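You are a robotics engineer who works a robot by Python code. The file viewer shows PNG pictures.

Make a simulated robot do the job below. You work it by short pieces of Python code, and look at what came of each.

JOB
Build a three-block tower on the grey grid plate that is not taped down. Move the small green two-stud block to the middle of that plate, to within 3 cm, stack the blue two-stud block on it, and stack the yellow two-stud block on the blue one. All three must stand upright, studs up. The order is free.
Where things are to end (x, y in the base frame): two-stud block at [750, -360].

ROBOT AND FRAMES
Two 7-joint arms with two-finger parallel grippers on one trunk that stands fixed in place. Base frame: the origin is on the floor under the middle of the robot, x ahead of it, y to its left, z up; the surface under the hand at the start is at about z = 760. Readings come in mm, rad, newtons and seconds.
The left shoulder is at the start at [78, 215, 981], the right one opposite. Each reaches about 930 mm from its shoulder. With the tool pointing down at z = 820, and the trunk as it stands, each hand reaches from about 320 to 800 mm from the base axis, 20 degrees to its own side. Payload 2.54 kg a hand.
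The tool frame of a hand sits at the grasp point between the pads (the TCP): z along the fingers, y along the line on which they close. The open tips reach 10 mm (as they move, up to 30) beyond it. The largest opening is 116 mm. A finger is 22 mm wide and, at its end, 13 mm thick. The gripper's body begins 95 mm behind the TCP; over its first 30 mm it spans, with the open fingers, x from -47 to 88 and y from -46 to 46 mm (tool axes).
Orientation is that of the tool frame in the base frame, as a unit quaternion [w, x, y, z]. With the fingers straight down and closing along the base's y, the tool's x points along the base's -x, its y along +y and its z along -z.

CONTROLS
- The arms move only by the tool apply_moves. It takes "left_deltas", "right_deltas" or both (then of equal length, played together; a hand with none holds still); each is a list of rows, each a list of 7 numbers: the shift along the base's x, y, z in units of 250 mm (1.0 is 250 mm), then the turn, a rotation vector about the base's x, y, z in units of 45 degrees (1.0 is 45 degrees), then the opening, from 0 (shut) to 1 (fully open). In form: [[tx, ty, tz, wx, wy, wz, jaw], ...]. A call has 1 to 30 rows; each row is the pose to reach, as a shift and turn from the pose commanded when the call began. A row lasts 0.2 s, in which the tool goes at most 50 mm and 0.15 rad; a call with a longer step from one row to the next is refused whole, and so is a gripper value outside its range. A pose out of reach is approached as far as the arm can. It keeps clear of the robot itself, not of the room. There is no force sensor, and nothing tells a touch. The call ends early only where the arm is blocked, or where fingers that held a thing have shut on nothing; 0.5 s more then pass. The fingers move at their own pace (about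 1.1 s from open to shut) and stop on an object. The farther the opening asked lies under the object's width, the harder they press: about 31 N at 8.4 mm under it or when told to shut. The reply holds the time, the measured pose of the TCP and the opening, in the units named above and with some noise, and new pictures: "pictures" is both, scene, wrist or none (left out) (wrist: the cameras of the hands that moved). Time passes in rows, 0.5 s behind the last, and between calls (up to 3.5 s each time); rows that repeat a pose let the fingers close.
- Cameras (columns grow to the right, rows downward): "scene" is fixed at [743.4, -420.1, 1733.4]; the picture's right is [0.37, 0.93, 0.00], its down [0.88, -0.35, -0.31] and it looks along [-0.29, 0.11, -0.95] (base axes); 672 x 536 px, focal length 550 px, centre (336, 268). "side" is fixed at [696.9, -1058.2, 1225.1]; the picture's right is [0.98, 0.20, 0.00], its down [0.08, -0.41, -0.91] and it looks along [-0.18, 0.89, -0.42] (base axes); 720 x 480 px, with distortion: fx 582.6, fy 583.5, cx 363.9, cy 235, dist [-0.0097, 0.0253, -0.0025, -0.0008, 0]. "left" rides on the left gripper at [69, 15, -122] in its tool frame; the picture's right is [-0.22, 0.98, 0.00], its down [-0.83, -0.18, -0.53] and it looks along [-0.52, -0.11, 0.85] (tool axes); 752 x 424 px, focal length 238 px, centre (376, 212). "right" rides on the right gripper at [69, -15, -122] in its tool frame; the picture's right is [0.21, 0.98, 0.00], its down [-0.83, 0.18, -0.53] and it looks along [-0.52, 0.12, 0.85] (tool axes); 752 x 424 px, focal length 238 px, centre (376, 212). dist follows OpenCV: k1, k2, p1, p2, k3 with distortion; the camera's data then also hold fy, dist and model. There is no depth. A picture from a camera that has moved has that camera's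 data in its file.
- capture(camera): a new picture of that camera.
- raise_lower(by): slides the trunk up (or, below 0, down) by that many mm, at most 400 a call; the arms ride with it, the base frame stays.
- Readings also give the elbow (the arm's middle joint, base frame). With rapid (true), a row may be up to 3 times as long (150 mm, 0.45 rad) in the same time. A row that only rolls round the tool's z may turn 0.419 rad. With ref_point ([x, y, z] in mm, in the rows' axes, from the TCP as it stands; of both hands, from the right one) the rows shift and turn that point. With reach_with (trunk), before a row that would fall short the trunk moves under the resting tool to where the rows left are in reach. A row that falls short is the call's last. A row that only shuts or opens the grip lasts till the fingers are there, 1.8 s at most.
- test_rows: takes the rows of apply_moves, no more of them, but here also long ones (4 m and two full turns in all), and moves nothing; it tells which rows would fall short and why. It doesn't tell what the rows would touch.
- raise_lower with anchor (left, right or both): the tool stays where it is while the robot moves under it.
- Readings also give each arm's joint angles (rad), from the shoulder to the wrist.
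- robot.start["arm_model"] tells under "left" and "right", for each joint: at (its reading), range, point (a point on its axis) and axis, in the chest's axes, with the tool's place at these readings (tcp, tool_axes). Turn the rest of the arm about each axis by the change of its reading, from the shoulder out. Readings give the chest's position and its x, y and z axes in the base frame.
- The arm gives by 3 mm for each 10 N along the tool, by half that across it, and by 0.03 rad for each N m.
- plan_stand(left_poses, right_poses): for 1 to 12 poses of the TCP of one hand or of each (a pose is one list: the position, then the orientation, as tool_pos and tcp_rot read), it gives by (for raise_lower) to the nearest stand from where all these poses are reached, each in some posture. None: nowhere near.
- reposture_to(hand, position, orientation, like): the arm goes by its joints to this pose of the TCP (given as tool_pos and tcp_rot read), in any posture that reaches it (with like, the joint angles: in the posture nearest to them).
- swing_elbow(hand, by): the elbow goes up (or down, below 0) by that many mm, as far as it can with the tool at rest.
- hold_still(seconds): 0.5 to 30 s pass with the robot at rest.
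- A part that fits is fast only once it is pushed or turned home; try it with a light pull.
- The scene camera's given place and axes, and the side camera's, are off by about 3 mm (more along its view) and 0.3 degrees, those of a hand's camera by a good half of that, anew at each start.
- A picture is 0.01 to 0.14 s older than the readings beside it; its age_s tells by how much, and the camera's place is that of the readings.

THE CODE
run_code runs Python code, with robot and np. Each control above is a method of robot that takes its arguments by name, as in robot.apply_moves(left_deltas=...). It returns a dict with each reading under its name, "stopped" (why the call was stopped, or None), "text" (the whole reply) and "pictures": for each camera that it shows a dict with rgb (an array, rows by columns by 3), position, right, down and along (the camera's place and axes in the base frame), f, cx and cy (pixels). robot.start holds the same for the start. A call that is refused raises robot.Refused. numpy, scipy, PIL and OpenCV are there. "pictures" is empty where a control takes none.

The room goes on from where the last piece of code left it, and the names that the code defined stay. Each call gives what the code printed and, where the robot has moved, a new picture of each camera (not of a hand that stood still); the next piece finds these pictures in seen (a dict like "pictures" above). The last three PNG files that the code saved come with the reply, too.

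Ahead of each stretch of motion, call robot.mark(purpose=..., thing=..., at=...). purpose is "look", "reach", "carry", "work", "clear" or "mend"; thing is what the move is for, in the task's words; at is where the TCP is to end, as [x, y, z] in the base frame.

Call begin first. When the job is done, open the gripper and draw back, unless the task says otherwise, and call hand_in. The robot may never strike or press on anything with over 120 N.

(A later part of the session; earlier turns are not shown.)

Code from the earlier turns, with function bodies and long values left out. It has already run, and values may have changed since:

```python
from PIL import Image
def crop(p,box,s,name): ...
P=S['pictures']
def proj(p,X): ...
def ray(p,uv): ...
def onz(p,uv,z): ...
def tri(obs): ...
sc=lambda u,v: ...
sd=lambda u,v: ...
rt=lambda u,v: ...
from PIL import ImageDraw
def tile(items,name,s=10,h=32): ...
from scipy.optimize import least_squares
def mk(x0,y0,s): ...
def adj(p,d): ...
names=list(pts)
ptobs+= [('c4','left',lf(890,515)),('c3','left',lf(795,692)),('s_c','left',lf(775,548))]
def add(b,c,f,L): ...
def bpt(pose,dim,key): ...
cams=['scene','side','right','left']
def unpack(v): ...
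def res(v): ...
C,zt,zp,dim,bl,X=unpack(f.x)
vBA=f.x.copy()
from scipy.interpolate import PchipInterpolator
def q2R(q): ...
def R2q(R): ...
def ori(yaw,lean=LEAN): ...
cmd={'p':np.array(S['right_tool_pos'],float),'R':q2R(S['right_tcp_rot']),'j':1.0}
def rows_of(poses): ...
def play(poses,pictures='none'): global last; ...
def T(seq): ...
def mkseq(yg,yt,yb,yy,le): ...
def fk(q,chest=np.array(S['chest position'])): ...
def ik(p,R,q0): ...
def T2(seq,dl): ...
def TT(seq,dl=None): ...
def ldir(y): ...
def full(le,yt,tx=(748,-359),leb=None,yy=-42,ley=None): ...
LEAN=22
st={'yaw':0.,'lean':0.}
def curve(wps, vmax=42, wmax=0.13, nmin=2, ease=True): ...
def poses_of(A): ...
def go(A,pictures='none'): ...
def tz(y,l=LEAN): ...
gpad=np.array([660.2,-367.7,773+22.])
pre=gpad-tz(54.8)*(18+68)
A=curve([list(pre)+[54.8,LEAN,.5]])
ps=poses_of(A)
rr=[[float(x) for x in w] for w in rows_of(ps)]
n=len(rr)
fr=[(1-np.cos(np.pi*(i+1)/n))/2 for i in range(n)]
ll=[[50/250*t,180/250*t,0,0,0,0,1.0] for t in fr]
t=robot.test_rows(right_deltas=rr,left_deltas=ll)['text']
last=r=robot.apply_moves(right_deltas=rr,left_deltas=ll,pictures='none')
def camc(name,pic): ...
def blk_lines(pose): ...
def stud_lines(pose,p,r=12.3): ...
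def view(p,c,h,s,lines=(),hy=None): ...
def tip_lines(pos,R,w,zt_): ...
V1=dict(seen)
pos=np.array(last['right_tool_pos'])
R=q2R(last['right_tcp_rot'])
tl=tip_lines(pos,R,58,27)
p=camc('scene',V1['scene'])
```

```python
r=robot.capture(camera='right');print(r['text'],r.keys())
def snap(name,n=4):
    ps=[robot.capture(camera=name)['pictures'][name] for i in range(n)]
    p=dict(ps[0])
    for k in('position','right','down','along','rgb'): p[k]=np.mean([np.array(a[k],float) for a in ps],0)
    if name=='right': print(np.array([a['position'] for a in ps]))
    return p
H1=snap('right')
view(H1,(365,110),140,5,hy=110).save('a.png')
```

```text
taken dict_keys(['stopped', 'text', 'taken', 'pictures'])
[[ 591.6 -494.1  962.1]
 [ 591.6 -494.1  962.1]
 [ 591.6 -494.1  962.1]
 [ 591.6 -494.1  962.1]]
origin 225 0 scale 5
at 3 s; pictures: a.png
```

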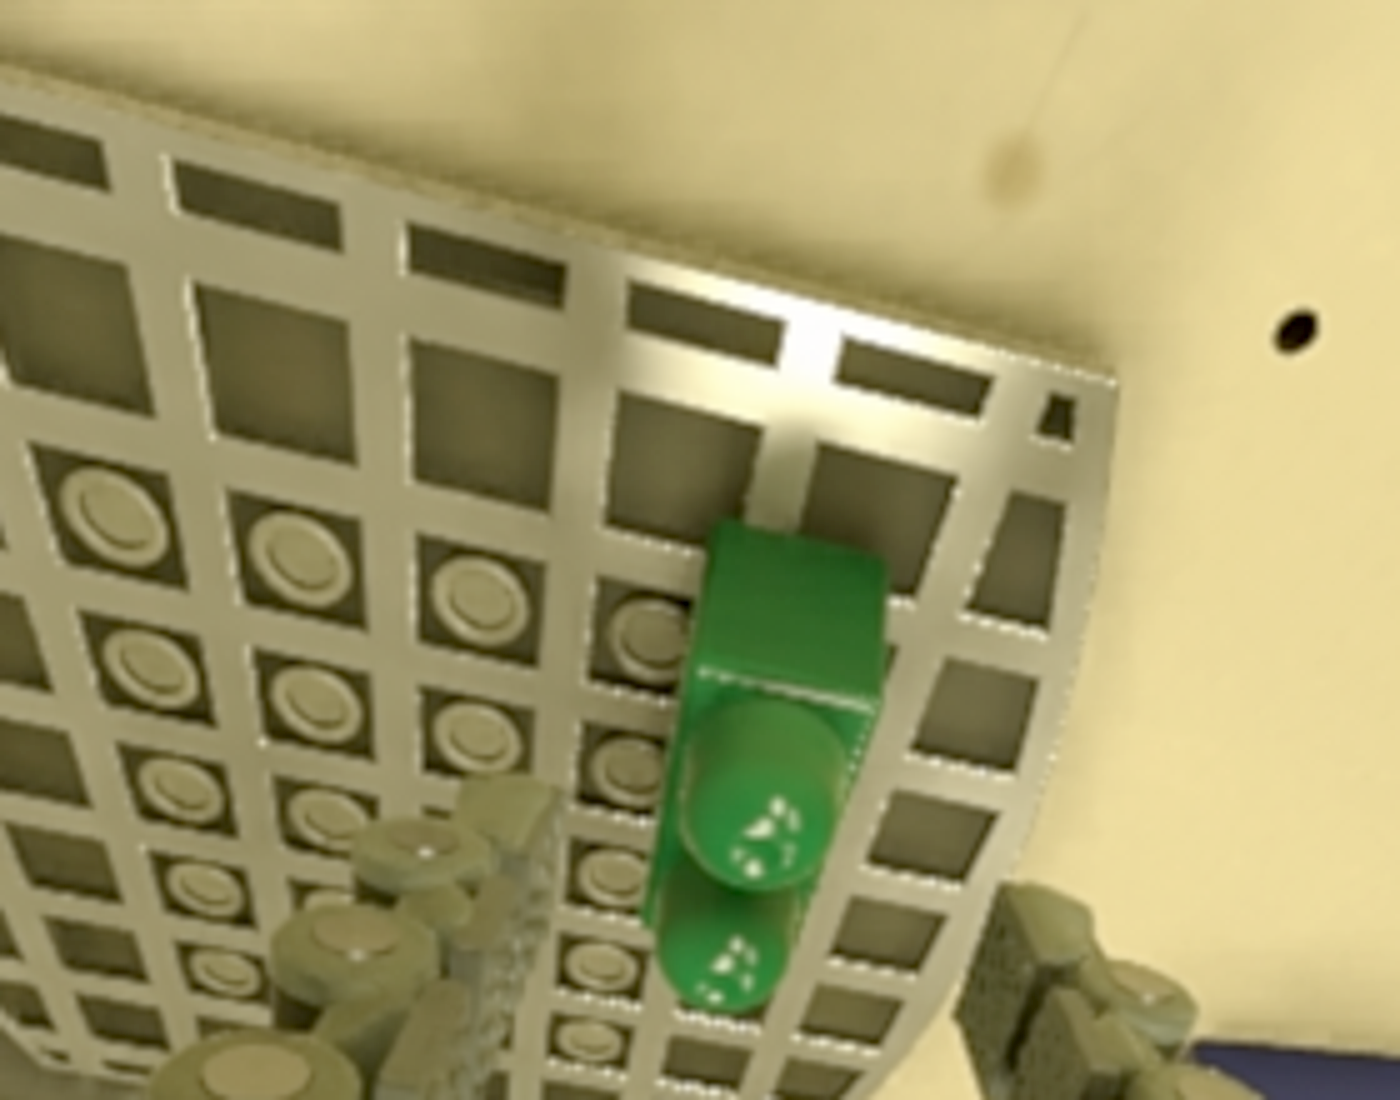

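```python
h1=mk(225,0,5)
HV={'right':P['right'],'h1':H1}
ptobs+=[('dot1','h1',h1(1296,331)),('sp1','h1',h1(1014,171)),('c1','h1',h1(1118,383)),('s_a','h1',h1(116,517))]
add('g','h1',h1,[((-1,-1,0),(713,516)),((-1,1,0),(889,557)),((-1,-1,1),(692,668)),((-1,1,1),(882,710)),((1,-1,1),(640,925))])
def hadj(p,d,e=np.zeros(6)):
    M=np.stack([p['right'],p['down'],p['along']],1)
    return adj(p,np.r_[M@d[:3],M@d[3:]]+e)
n0=40+3*len(names)
def unpack(v):
    C={c:adj(P[c],v[6*i:6*i+6]) for i,c in enumerate(cams)}
    for i,c in enumerate(HV): C[c]=hadj(HV[c],v[12:18],v[n0+6*i:n0+6*i+6])
    zt,zp=v[24:26]; dim=v[26:31]
    bl={'g':[v[31],v[32],zp,v[33]],'b':[v[34],v[35],zt,v[36]],'y':[v[37],v[38],zt,v[39]]}
    X={k:v[40+3*i:43+3*i] for i,k in enumerate(names)}
    return C,zt,zp,dim,bl,X
def BA():
    global C,zt,zp,dim,bl,X,vBA
    def res2(v): return np.r_[res(v),(v[n0:].reshape(-1,6)/[.7,.7,.7,.002,.002,.002]).ravel()]
    f=least_squares(res2,np.r_[vBA[:n0],np.zeros(6*len(HV))],loss='soft_l1',f_scale=2,x_scale='jac')
    C,zt,zp,dim,bl,X=unpack(f.x); vBA=f.x.copy()
    print(np.std(f.fun),zt,zp,dim)
    for i in range(4): print(cams[i],f.x[6*i:6*i+3],np.degrees(f.x[6*i+3:6*i+6]))
    print(f.x[n0:].reshape(-1,6)*[1,1,1,57.3,57.3,57.3])
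    for b in bl: print(b,np.array(bl[b][:3]),np.degrees(bl[b][3]))
    print('plate',np.mean([X[k] for k in names[4:8]],0))
BA()
```

```text
0.8206228813172508 760.4027166295181 772.890235790966 [61.33 29.64 38.91 51.3  31.95]
scene [-0.22 -0.33  0.16] [ 0.08 -0.05 -0.32]
side [-1.12 -1.83 -1.09] [-0.07  0.12  0.1 ]
right [-0.23  0.49 -0.03] [-0.13  0.05 -0.04]
left [ 1.78 -0.2  -0.66] [ 0.09 -0.12  0.11]
[[-0.37 -0.31  0.24 -0.02  0.07  0.05]
 [ 0.07  0.61  0.03  0.19 -0.04  0.02]]
g [ 660.88 -368.52  772.89] 54.804803464904474
b [ 578.81 -191.91  760.4 ] -26.02047365662116
y [ 395.83 -495.07  760.4 ] -42.10747957465534
plate [ 752.93 -359.93  772.69]
at 3 s; pictures: none, as the robot has not moved
```

```python
OFF=7.0
def tcp_for(xy,zb,yaw): return np.array([xy[0],xy[1],zb+39.])-OFF*ldir(yaw)
g0=tcp_for((660.7,-368.4),772.5,54.7)
robot.mark(purpose='reach',thing='small green two-stud block',at=[float(x) for x in g0])
A=curve([list(g0)+[54.6,LEAN,.5]],vmax=25)
A=np.vstack([A,list(g0)+[54.6,LEAN,.1]])
r=go(A)
```

```text
stopped None t 4.6 pos [656.4, -373.7, 811.1] err [-0.25  0.41 -0.4 ] rot err [-0.05 -0.11  0.23] w 31.5 q [1.974, -0.14, 2.072, 1.281, 1.407, 1.447, 1.147]
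at 5 s; pictures: scene, right, side
```

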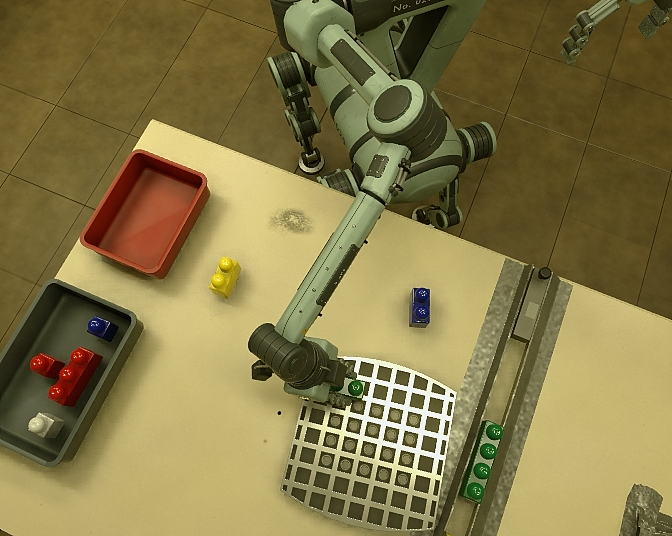

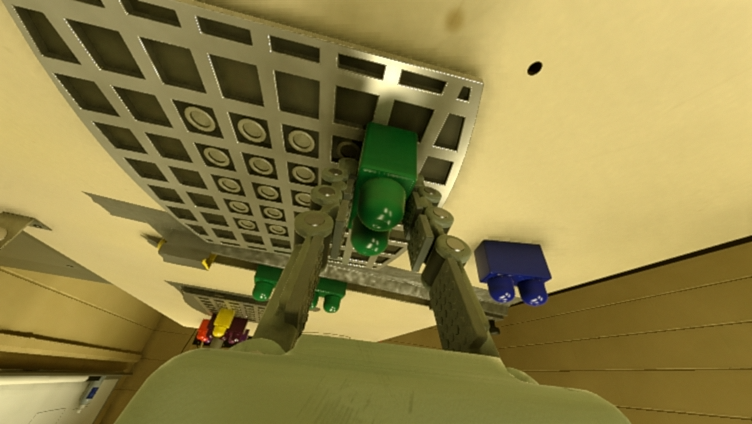

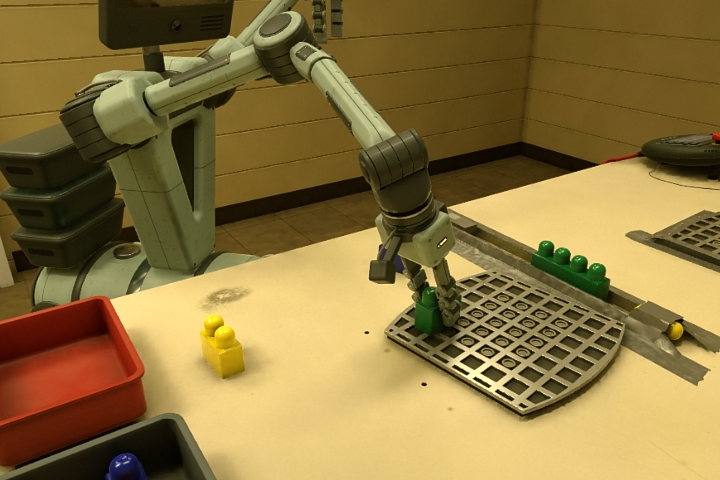

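```python
V2=dict(seen); pos=np.array(last['right_tool_pos']);R=q2R(last['right_tcp_rot'])
print(V2['right']['position'], pos+R.apply([69,-15,-122]))
tl=tip_lines(pos,R,31.5,29)
p=hadj(V2['right'],vBA[12:18]);view(p,(385,185),75,7,blk_lines(bl['g'])+stud_lines(bl['g'],p)+tl).save('a.png')
print(proj(p,[X['dot1'],X['sp1'],X['c1'],X['s_a']]))
p=camc('side',V2['side']);view(p,(438,305),45,10,blk_lines(bl['g'])+tl).save('b.png')
```

```text
[ 605.2 -472.8  899.5] [ 605.31 -471.92  898.35]
origin 310 110 scale 7
[[531.89  70.69]
 [452.54  23.16]
 [480.45  85.75]
 [200.37 121.84]]
origin 393 260 scale 10
at 5 s; pictures: a.png, b.png
```

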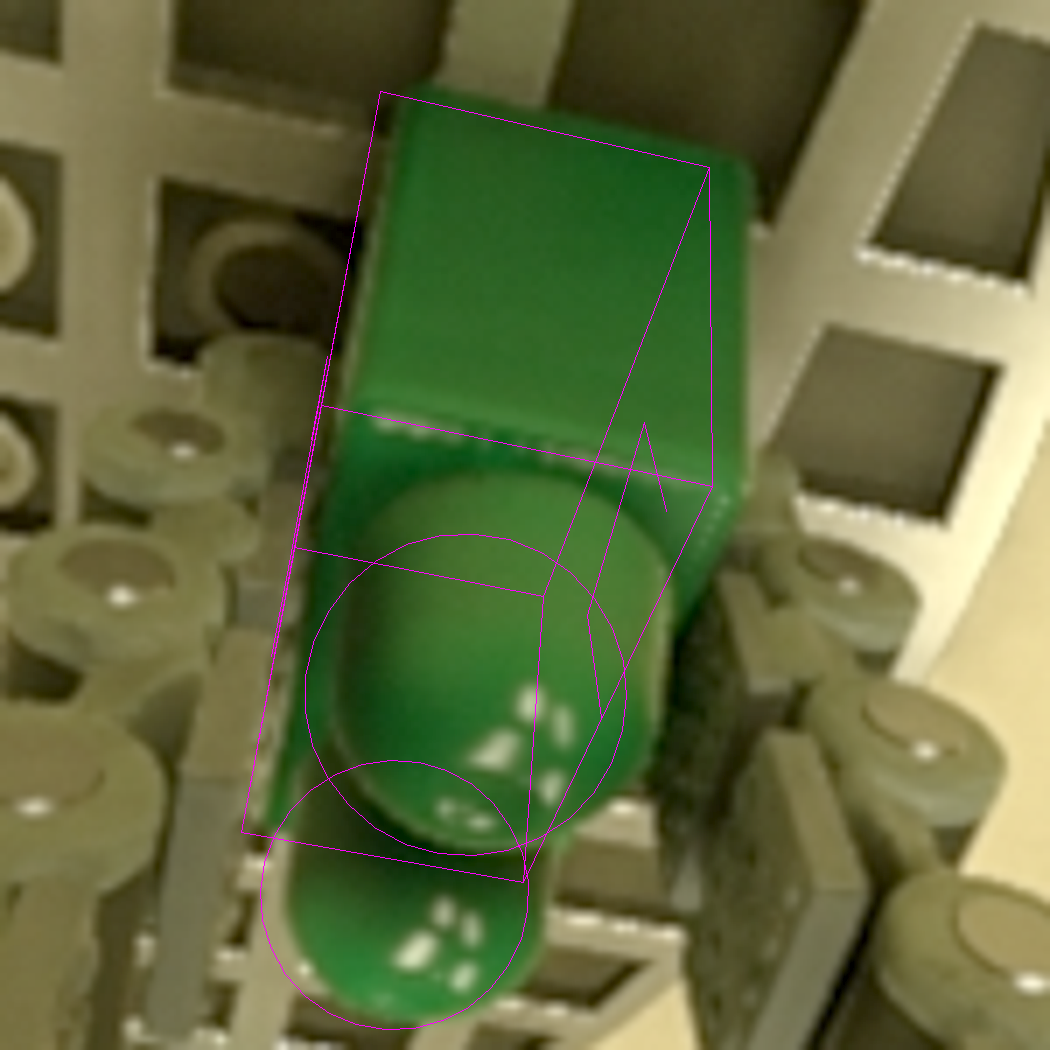

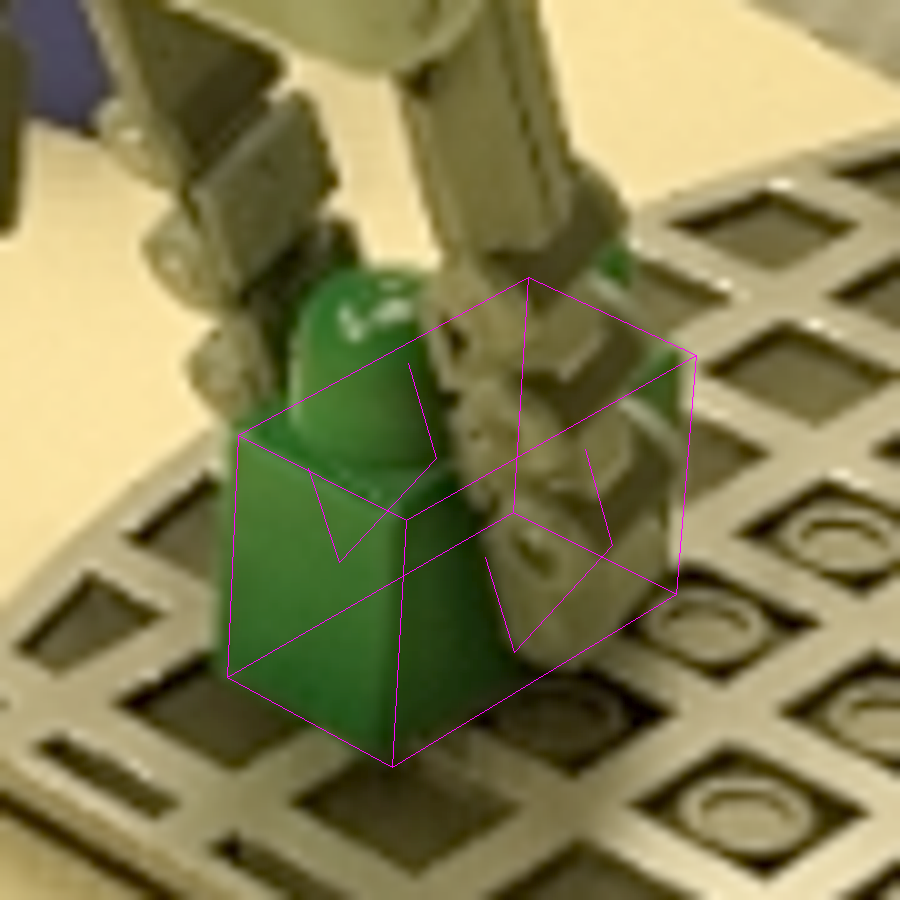

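```python
TG=np.array([750.,-360.5]); YT=54.6
g1=tcp_for(TG,772.3,YT)
robot.mark(purpose='carry',thing='small green two-stud block',at=[float(x) for x in g1])
o=[YT,LEAN,.1]
A=np.array([list(g0+[0,0,8])+o,list(g0*.9+g1*.1+[0,0,19])+o,list(g0*.6+g1*.4+[0,0,23])+o,list(g0*.25+g1*.75+[0,0,22])+o,list(g0*.03+g1*.97+[0,0,15])+o,list(g1+[0,0,7])+o,list(g1+[0,0,2.5])+o,list(g1)+o])
r=go(A)
```

```text
stopped None t 6.7 pos [746.1, -366.0, 811.1] err [ 0.15  0.21 -0.2 ] rot err [-0.07 -0.12  0.33] w 31.5 q [1.827, 0.028, 2.063, 0.738, 1.412, 1.475, 1.475]
at 7 s; pictures: scene, right, side
```

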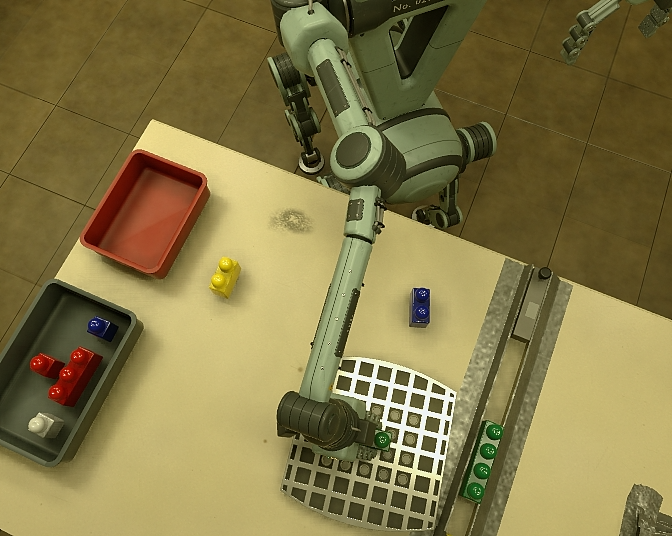

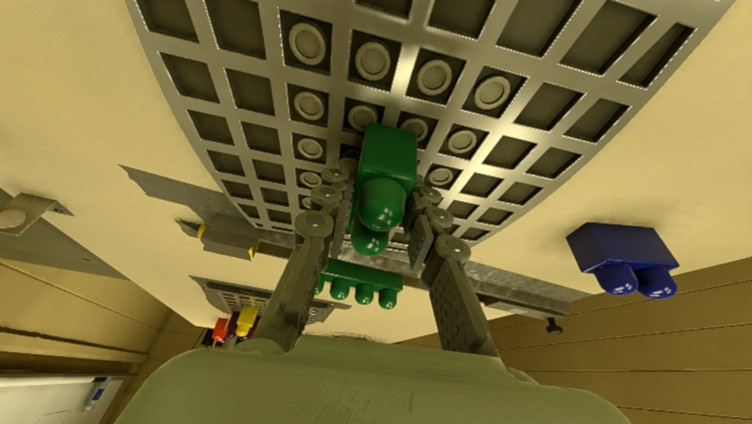

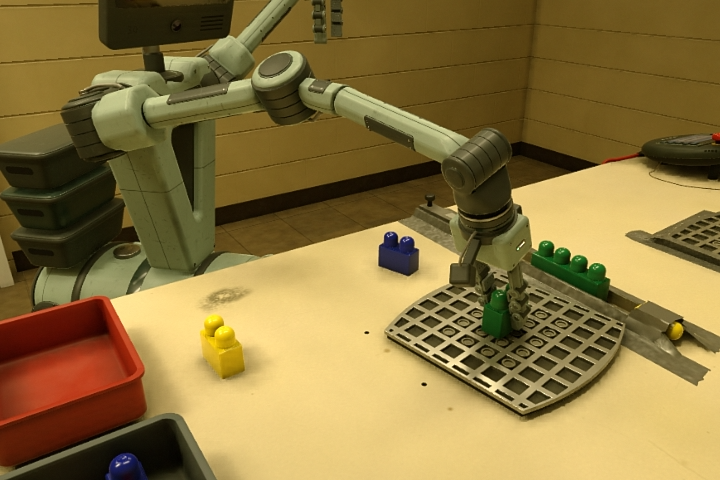

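```python
V3=dict(seen); g1_meas=np.array(last['right_tool_pos'])
YB=153.8
b0=tcp_for((578.8,-191.9),760.0,YB)
bpre=b0-tz(YB)*65
up=g1-tz(YT)*40+[0,0,28]
A1=np.vstack([list(g1)+[YT,LEAN,.5]])
cj=cmd['j'];cmd['j']=.5
A2=curve([list(up)+[YT,LEAN,.5],[705,-335,896,82,LEAN,.5],[630,-235,885,138,LEAN,.5],list(bpre)+[YB,LEAN,.5]],wmax=.14);cmd['j']=cj
print(A2)
rest=np.array([list(b0)+[YB,LEAN,.5],list(b0+[0,0,30])+[YB,LEAN,.5],[650,-260,885,110,LEAN,.5],list(g1+[0,0,78])+[YT,LEAN,.5],list(g1+[0,0,30])+[YT,LEAN,.5]])
t=TT(poses_of(np.vstack([A2,rest])));print(t)
if 'every row' in t:
    robot.mark(purpose='clear',thing='small green two-stud block',at=[float(x) for x in g1])
    go(A1)
    V3o={k:robot.capture(camera=k)['pictures'][k] for k in('right','side')}
    robot.mark(purpose='reach',thing='blue two-stud block',at=[float(x) for x in bpre])
    r=go(A2);print(r['text'])
```

```text
[[ 744.28 -370.99  830.94   54.6    22.      0.5 ]
 [ 740.34 -377.15  864.63   54.6    22.      0.5 ]
 [ 728.05 -370.57  887.07   59.66   22.      0.5 ]
 [ 720.04 -358.44  892.27   67.41   22.      0.5 ]
 [ 712.48 -346.15  895.05   75.16   22.      0.5 ]
 [ 703.87 -333.49  896.     82.9    22.      0.5 ]
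 [ 694.08 -320.32  895.76   90.65   22.      0.5 ]
 [ 684.05 -306.81  895.12   98.4    22.      0.5 ]
 [ 673.81 -293.03  894.06  106.15   22.      0.5 ]
 [ 663.38 -279.04  892.57  113.9    22.      0.5 ]
 [ 652.79 -264.92  890.63  121.65   22.      0.5 ]
 [ 642.06 -250.74  888.23  129.39   22.      0.5 ]
 [ 631.21 -236.57  885.35  137.14   22.      0.5 ]
 [ 620.1  -222.33  876.98  144.89   22.      0.5 ]
 [ 611.53 -211.52  865.54  150.7    22.      0.5 ]
 [ 606.93 -205.74  859.27  153.8    22.      0.5 ]]
every row is in reach
stopped None t 7.6 pos [746.2, -366.1, 811.1] err [ 0.25  0.11 -0.2 ] rot err [-0.07 -0.12  0.33] w 58.1 q [1.827, 0.028, 2.063, 0.737, 1.412, 1.475, 1.475]
stopped None t 11.2 pos [604.5, -206.2, 861.4] err [-2.43 -0.46  2.13] rot err [ 0.17 -0.27  0.14] w 58.1 q [2.039, -0.386, 2.213, 1.073, 0.96, 1.799, -0.045]
time: 11.2
left_tool_pos: [380.9, 140.6, 1097.1]
left_tcp_rot: [0.0, -0.001, 1.0, 0.0]
left_width: 116.2
left_joint angles: [2.468, 0.705, -1.621, 1.763, -0.766, 1.93, -1.946]
left_elbow: [249.5, 427.4, 1199.2]
right_tool_pos: [604.5, -206.2, 861.4]
right_tcp_rot: [-0.045, 0.957, -0.221, -0.184]
right_width: 58.1
right_joint angles: [2.039, -0.386, 2.213, 1.073, 0.96, 1.799, -0.045]
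right_elbow: [377.2, -96.5, 1120.2]
right joints allow a turn about the tool's z of: [2.967, -2.967]
trunk travel left (down, up): [-218.0, 71.0]
chest position: [47.4, 0.9, 980.3]
chest axes: [[1.0, 0.0, 0.0], [0.0, 1.0, -0.0001], [0.0, 0.0001, 1.0]]
at 11 s; pictures: scene, right, side
```

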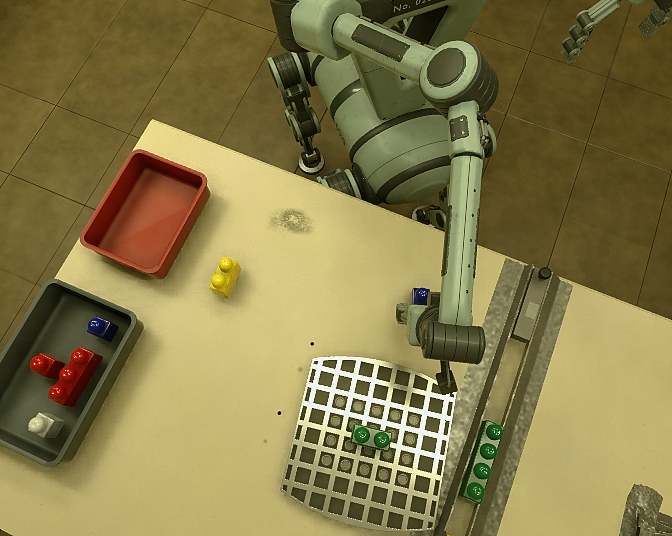

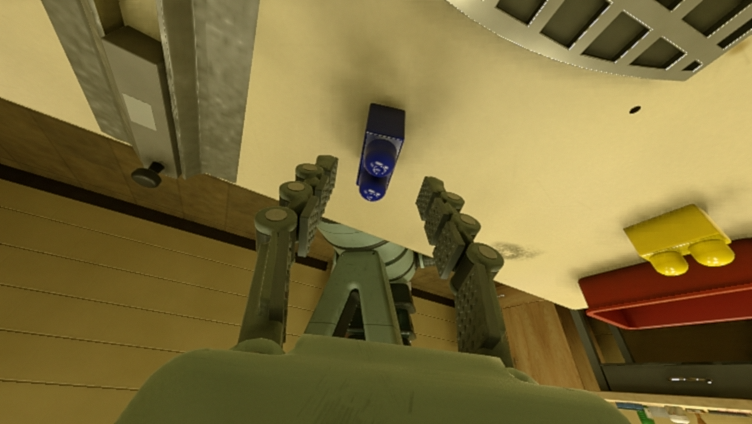

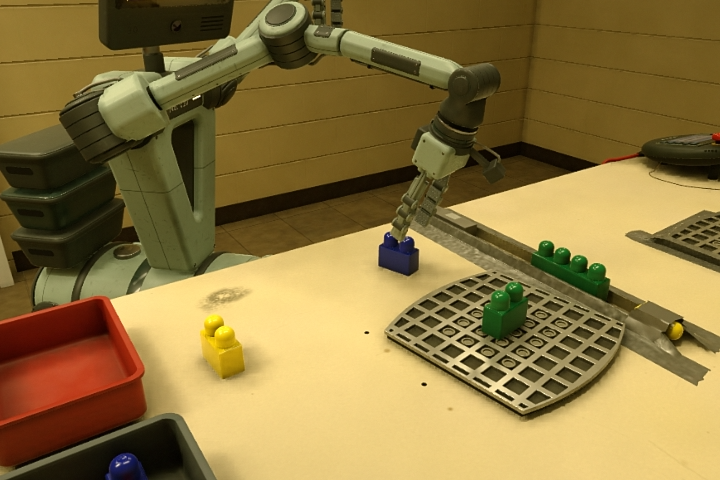

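```python
V4=dict(seen)
def cam2tcp(p):
    M=np.stack([p['right'],p['down'],p['along']],1)
    p3=V3['right'];M3=np.stack([p3['right'],p3['down'],p3['along']],1)
    return p['position']+M@M3.T@(g1_meas-p3['position'])
print(cam2tcp(V4['right']),cmd['p'],cam2tcp(V2['right']),cam2tcp(V1['right']))
p=hadj(V4['right'],vBA[12:18]);view(p,(380,155),60,9,blk_lines(bl['b'])+stud_lines(bl['b'],p)).save('a.png')
p=hadj(V1['right'],vBA[12:18]);view(p,(380,155),60,9,blk_lines(bl['g'])+stud_lines(bl['g'],p)).save('b.png')
gp=[749.2,-359.8,zp,np.radians(54.8)]
p=camc('side',V4['side']);a=view(p,(505,312),36,9,blk_lines(gp)+stud_lines(gp,p))
p=camc('scene',V4['scene']);b=view(p,(372,437),36,9,blk_lines(gp)+stud_lines(gp,p))
def hcat(*ims):
    W=Image.new('RGB',(sum(i.width for i in ims),max(i.height for i in ims)));x=0
    for i in ims: W.paste(i,(x,0));x+=i.width
    return W
hcat(a,b).save('c.png')
```

```text
[ 604.06 -207.39  860.46] [ 606.93 -205.74  859.27] [ 655.66 -373.38  811.01] [ 641.8  -394.53  873.61]
origin 320 95 scale 9
origin 320 95 scale 9
origin 469 276 scale 9
origin 336 401 scale 9
at 11 s; pictures: a.png, b.png, c.png
```

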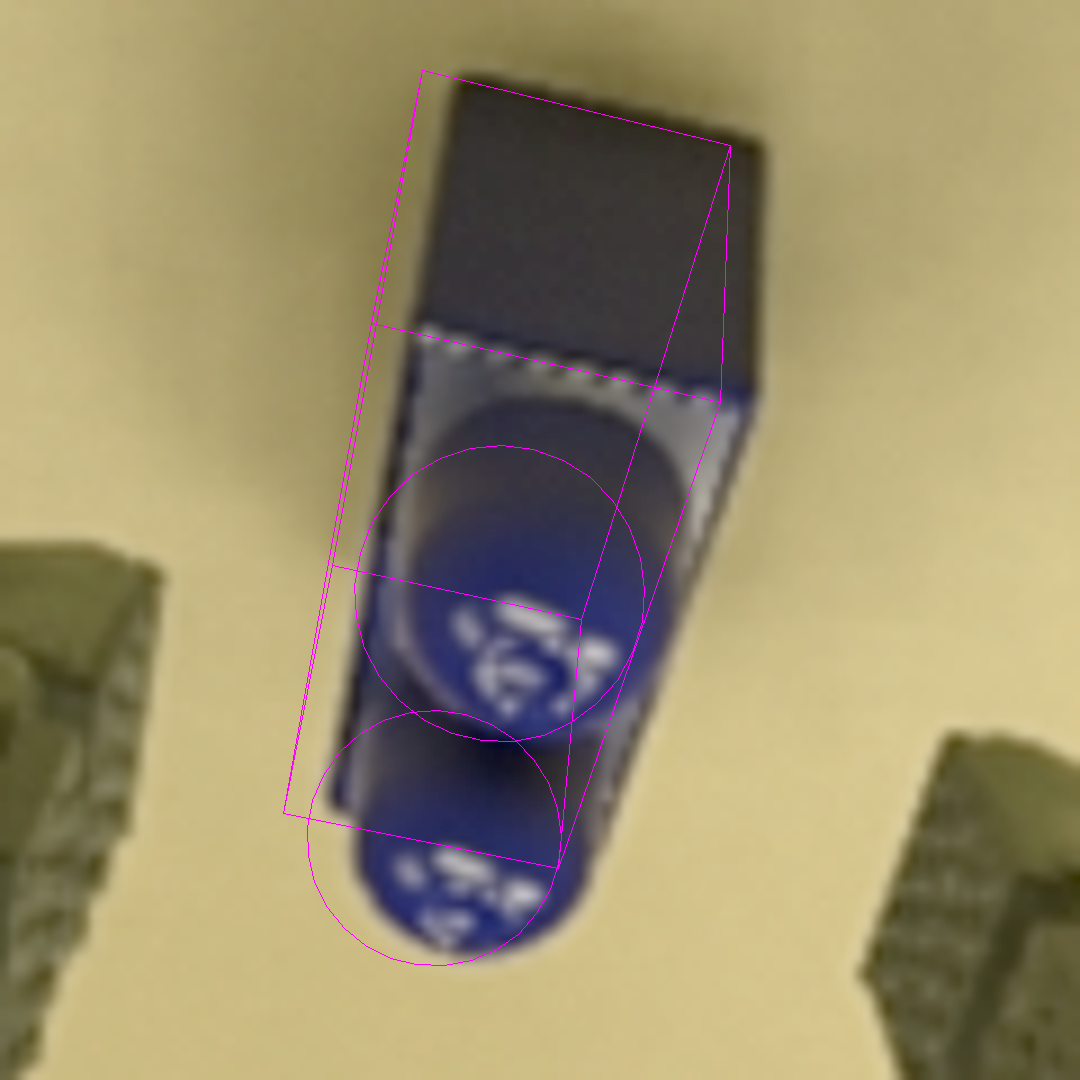

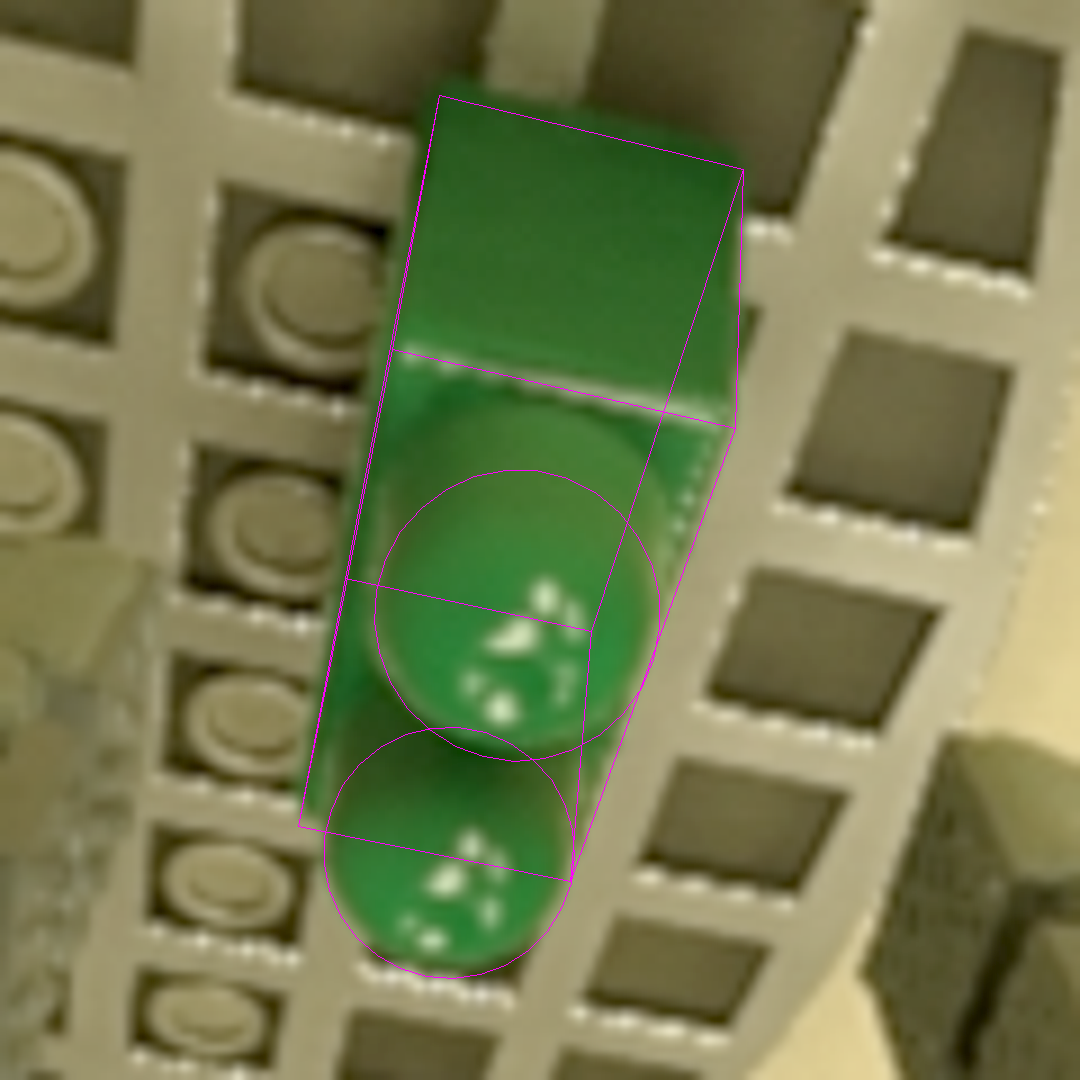

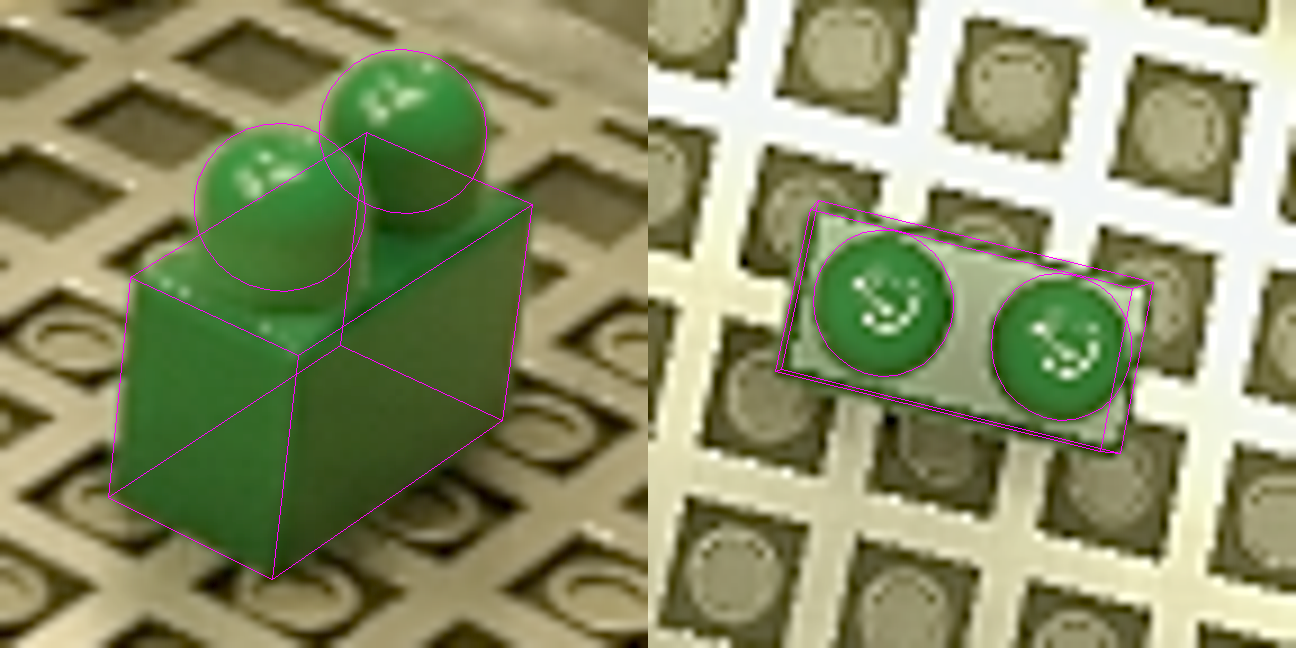

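```python
wdir=lambda y:ldir(y+90)
b0=b0+2*wdir(YB)-0.5*ldir(YB); YB=154.2
A=curve([list(b0)+[YB,LEAN,.5]],vmax=25)
A=np.vstack([A,list(b0)+[YB,LEAN,.1]])
t=TT(poses_of(A));print(t)
assert 'every row' in t
robot.mark(purpose='reach',thing='blue two-stud block',at=[float(x) for x in b0])
r=go(A); b0_meas=np.array(r['right_tool_pos'])
p=robot.capture(camera='right')['pictures']['right']
```

```text
every row is in reach
stopped None t 13.2 pos [582.5, -197.1, 801.5] err [-2.15 -0.09  2.5 ] rot err [ 0.15 -0.15  0.09] w 31.2 q [2.058, -0.412, 2.374, 1.239, 0.895, 1.606, -0.073]
at 13 s; pictures: scene, right, side
```

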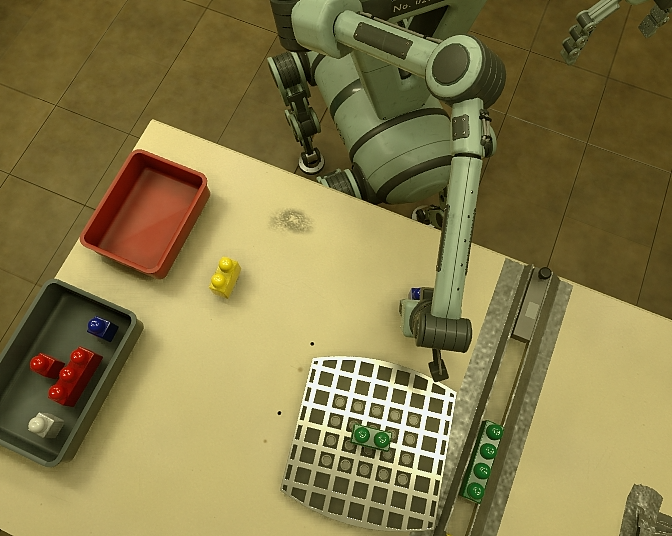

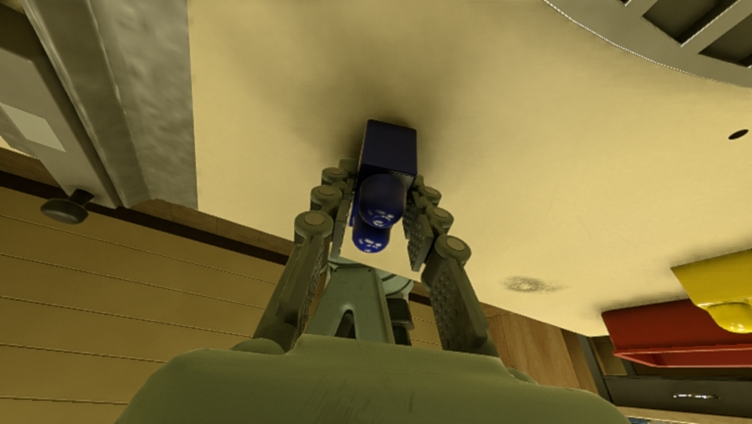

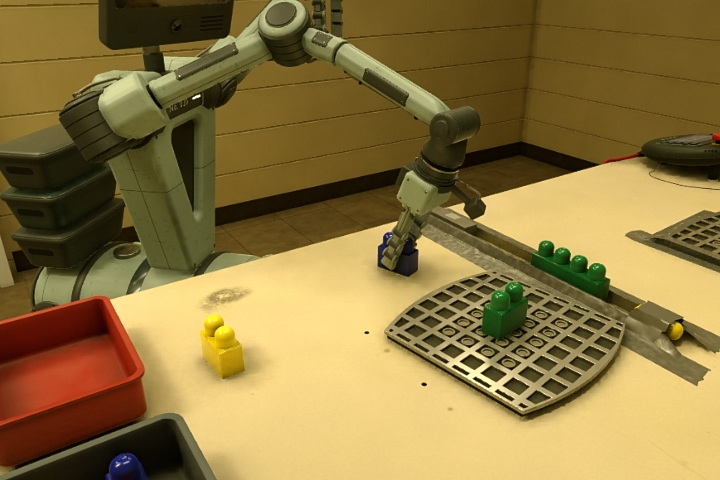

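```python
V5=dict(seen)
print(cam2tcp(V5['right']),cmd['p'])
ref=hadj(V3['right'],vBA[12:18])
gin=[748.3,-359.6,zp,np.radians(54.8)]
def inhand(rgb):
    p=dict(ref);p['rgb']=rgb
    return view(p,(385,190),42,8,blk_lines(gin)+stud_lines(gin,p),hy=72)
hcat(inhand(V3['right']['rgb']),inhand(V5['right']['rgb'])).save('a.png')
p=camc('side',V5['side']);view(p,(399,250),40,10,blk_lines(bl['b'])).save('b.png')
```

```text
[ 581.69 -199.79  798.38] [ 584.65 -197.01  799.  ]
origin 343 118 scale 8
origin 343 118 scale 8
origin 359 210 scale 10
at 13 s; pictures: a.png, b.png
```

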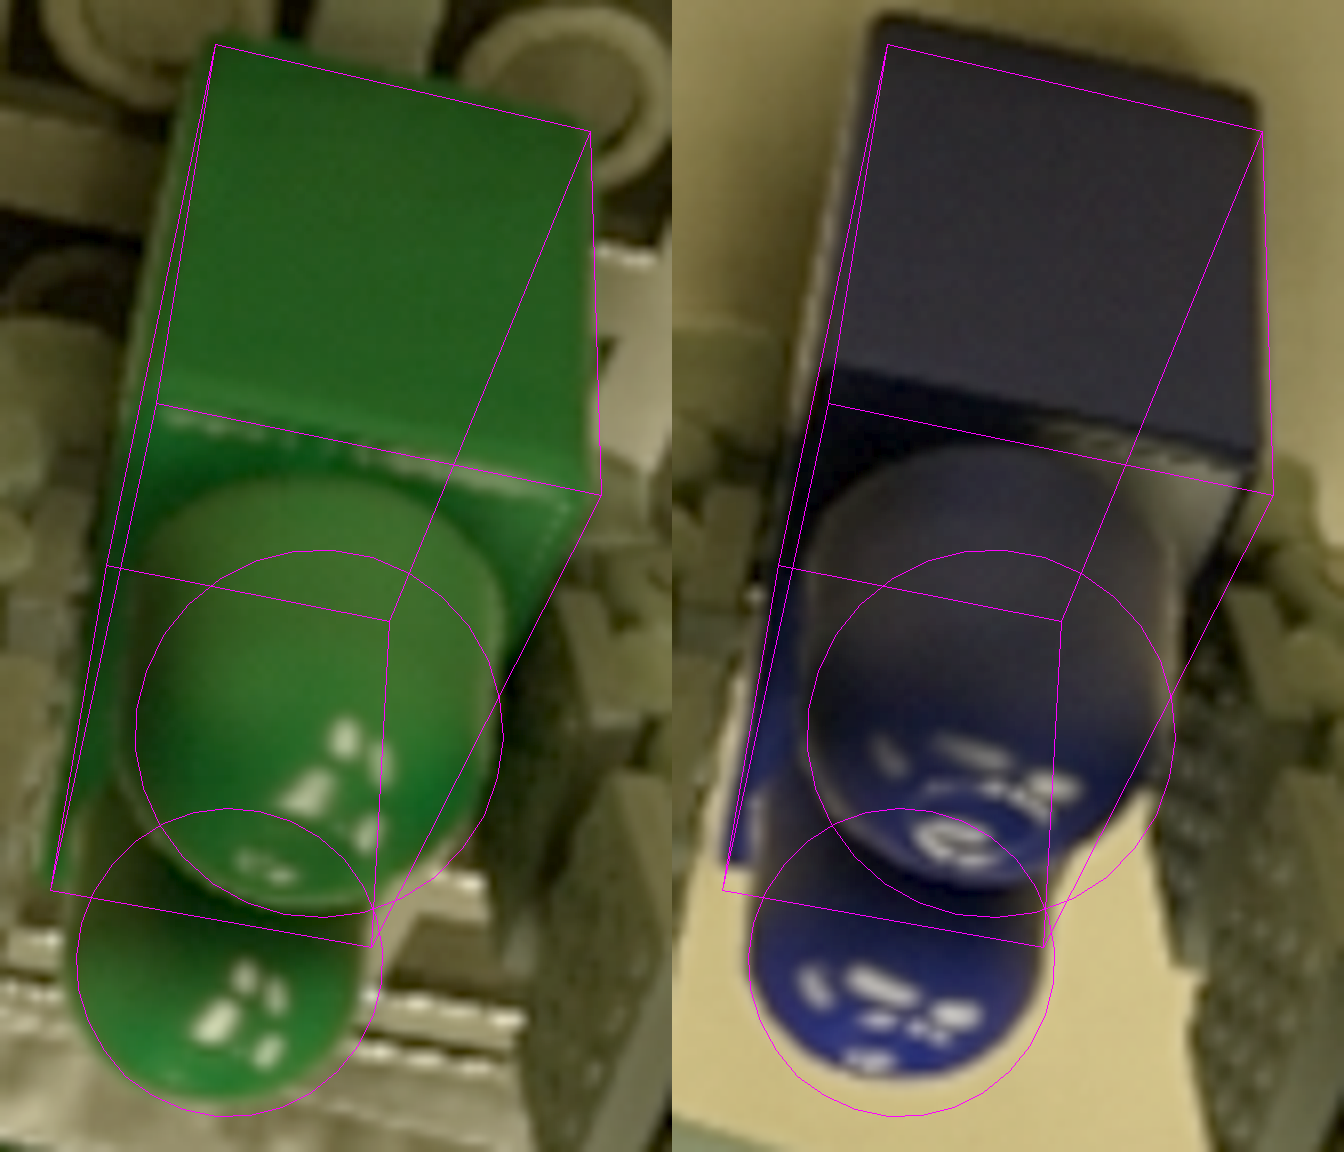

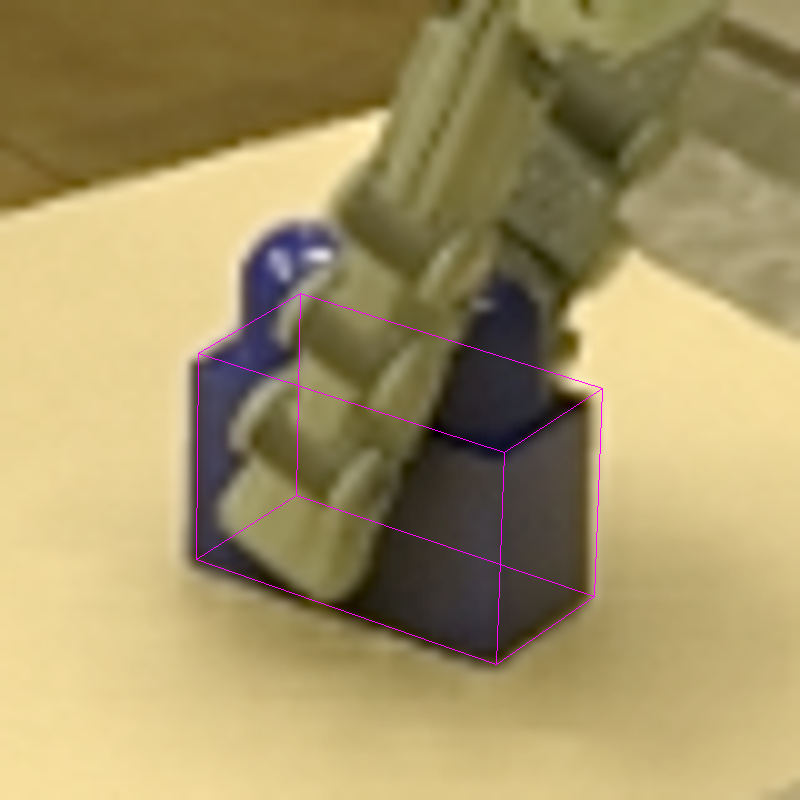

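```python
b1=g1+1.1*ldir(YT)+[0,0,39+1.3]
bov=b1+[0,0,31]
A=curve([list(b0+[3,-3,32])+[YB-2,LEAN,.1],[640,-255,878,122,LEAN,.1],[730,-352,896,64,LEAN,.1],list(bov)+[YT,LEAN,.1]],wmax=.14)
print(A)
t=TT(poses_of(np.vstack([A,list(b1-[0,0,10])+[YT,LEAN,.1]])));print(t)
assert 'every row' in t
robot.mark(purpose='carry',thing='blue two-stud block',at=[float(x) for x in b1])
r=go(A)
```

```text
[[ 585.99 -198.33  819.05  153.28   22.      0.1 ]
 [ 594.55 -207.12  846.52  148.07   22.      0.1 ]
 [ 608.09 -221.29  861.05  140.38   22.      0.1 ]
 [ 621.68 -235.6   870.02  132.69   22.      0.1 ]
 [ 634.99 -249.68  876.18  124.99   22.      0.1 ]
 [ 647.63 -263.23  880.54  117.3    22.      0.1 ]
 [ 659.7  -276.68  884.38  109.61   22.      0.1 ]
 [ 671.42 -290.04  887.76  101.91   22.      0.1 ]
 [ 682.96 -303.23  890.63   94.22   22.      0.1 ]
 [ 694.5  -316.17  892.94   86.53   22.      0.1 ]
 [ 706.22 -328.8   894.64   78.83   22.      0.1 ]
 [ 718.31 -341.05  895.68   71.14   22.      0.1 ]
 [ 730.93 -352.83  895.92   63.45   22.      0.1 ]
 [ 741.05 -361.06  888.29   57.68   22.      0.1 ]
 [ 746.58 -365.31  882.6    54.6    22.      0.1 ]]
every row is in reach
stopped stopped in row 7 (right hand): the held thing left the tool; the commanded pose is now the measured one t 14.9 pos [654.5, -271.3, 884.6] err [-92.08  94.01   2.  ] rot err [-0.07  0.24 57.87] w 12.1 q [2.039, -0.138, 2.227, 0.911, 1.066, 1.77, 0.62]
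at 15 s; pictures: scene, right, side
```

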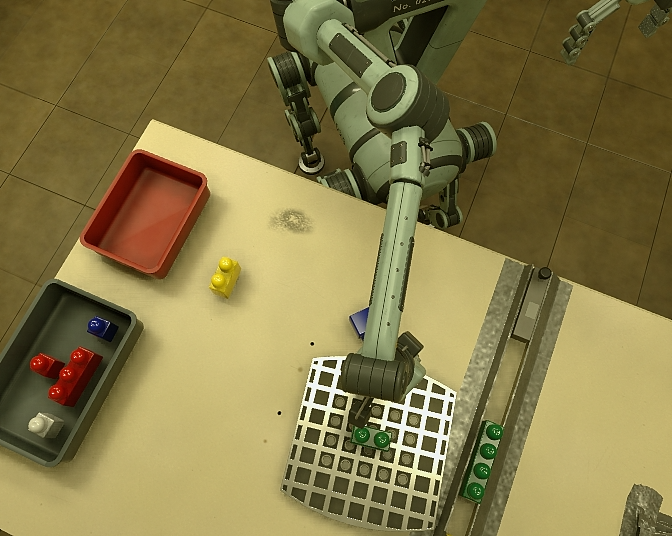

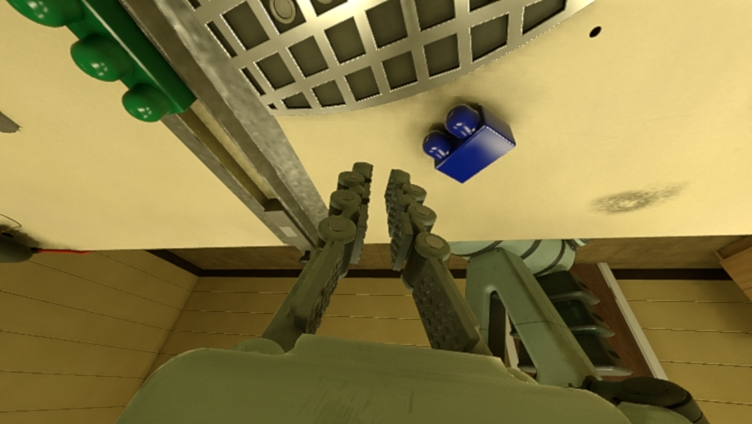

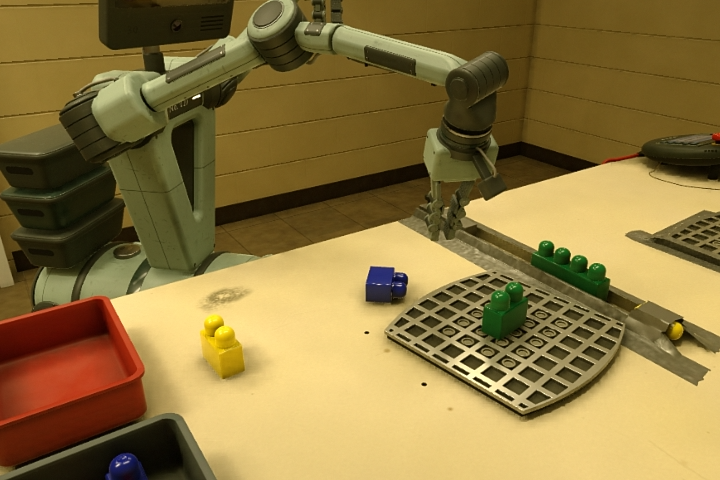

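```python
V6=dict(seen)
print(cam2tcp(V6['right']),cmd['p'])
bp=[gp[0],gp[1],zp+39+31,gp[3]]
p=camc('side',V6['side']);view(p,(505,292),45,9,blk_lines(gp)+blk_lines(bp)+stud_lines(bp,p),hy=55).save('b.png')
p=hadj(V6['right'],vBA[12:18]);bi=[gin[0],gin[1],zp+70,gin[3]]
view(p,(385,160),60,6,blk_lines(gin)+blk_lines(bi)+stud_lines(bi,p),hy=105).save('a.png')
p=camc('scene',V6['scene']);view(p,(372,437),36,9,blk_lines(bp)+stud_lines(bp,p)).save('c.png')
```

```text
[ 653.51 -273.37  883.24] [ 746.58 -365.31  882.6 ]
origin 460 237 scale 9
origin 325 55 scale 6
origin 336 401 scale 9
at 15 s; pictures: b.png, a.png, c.png
```

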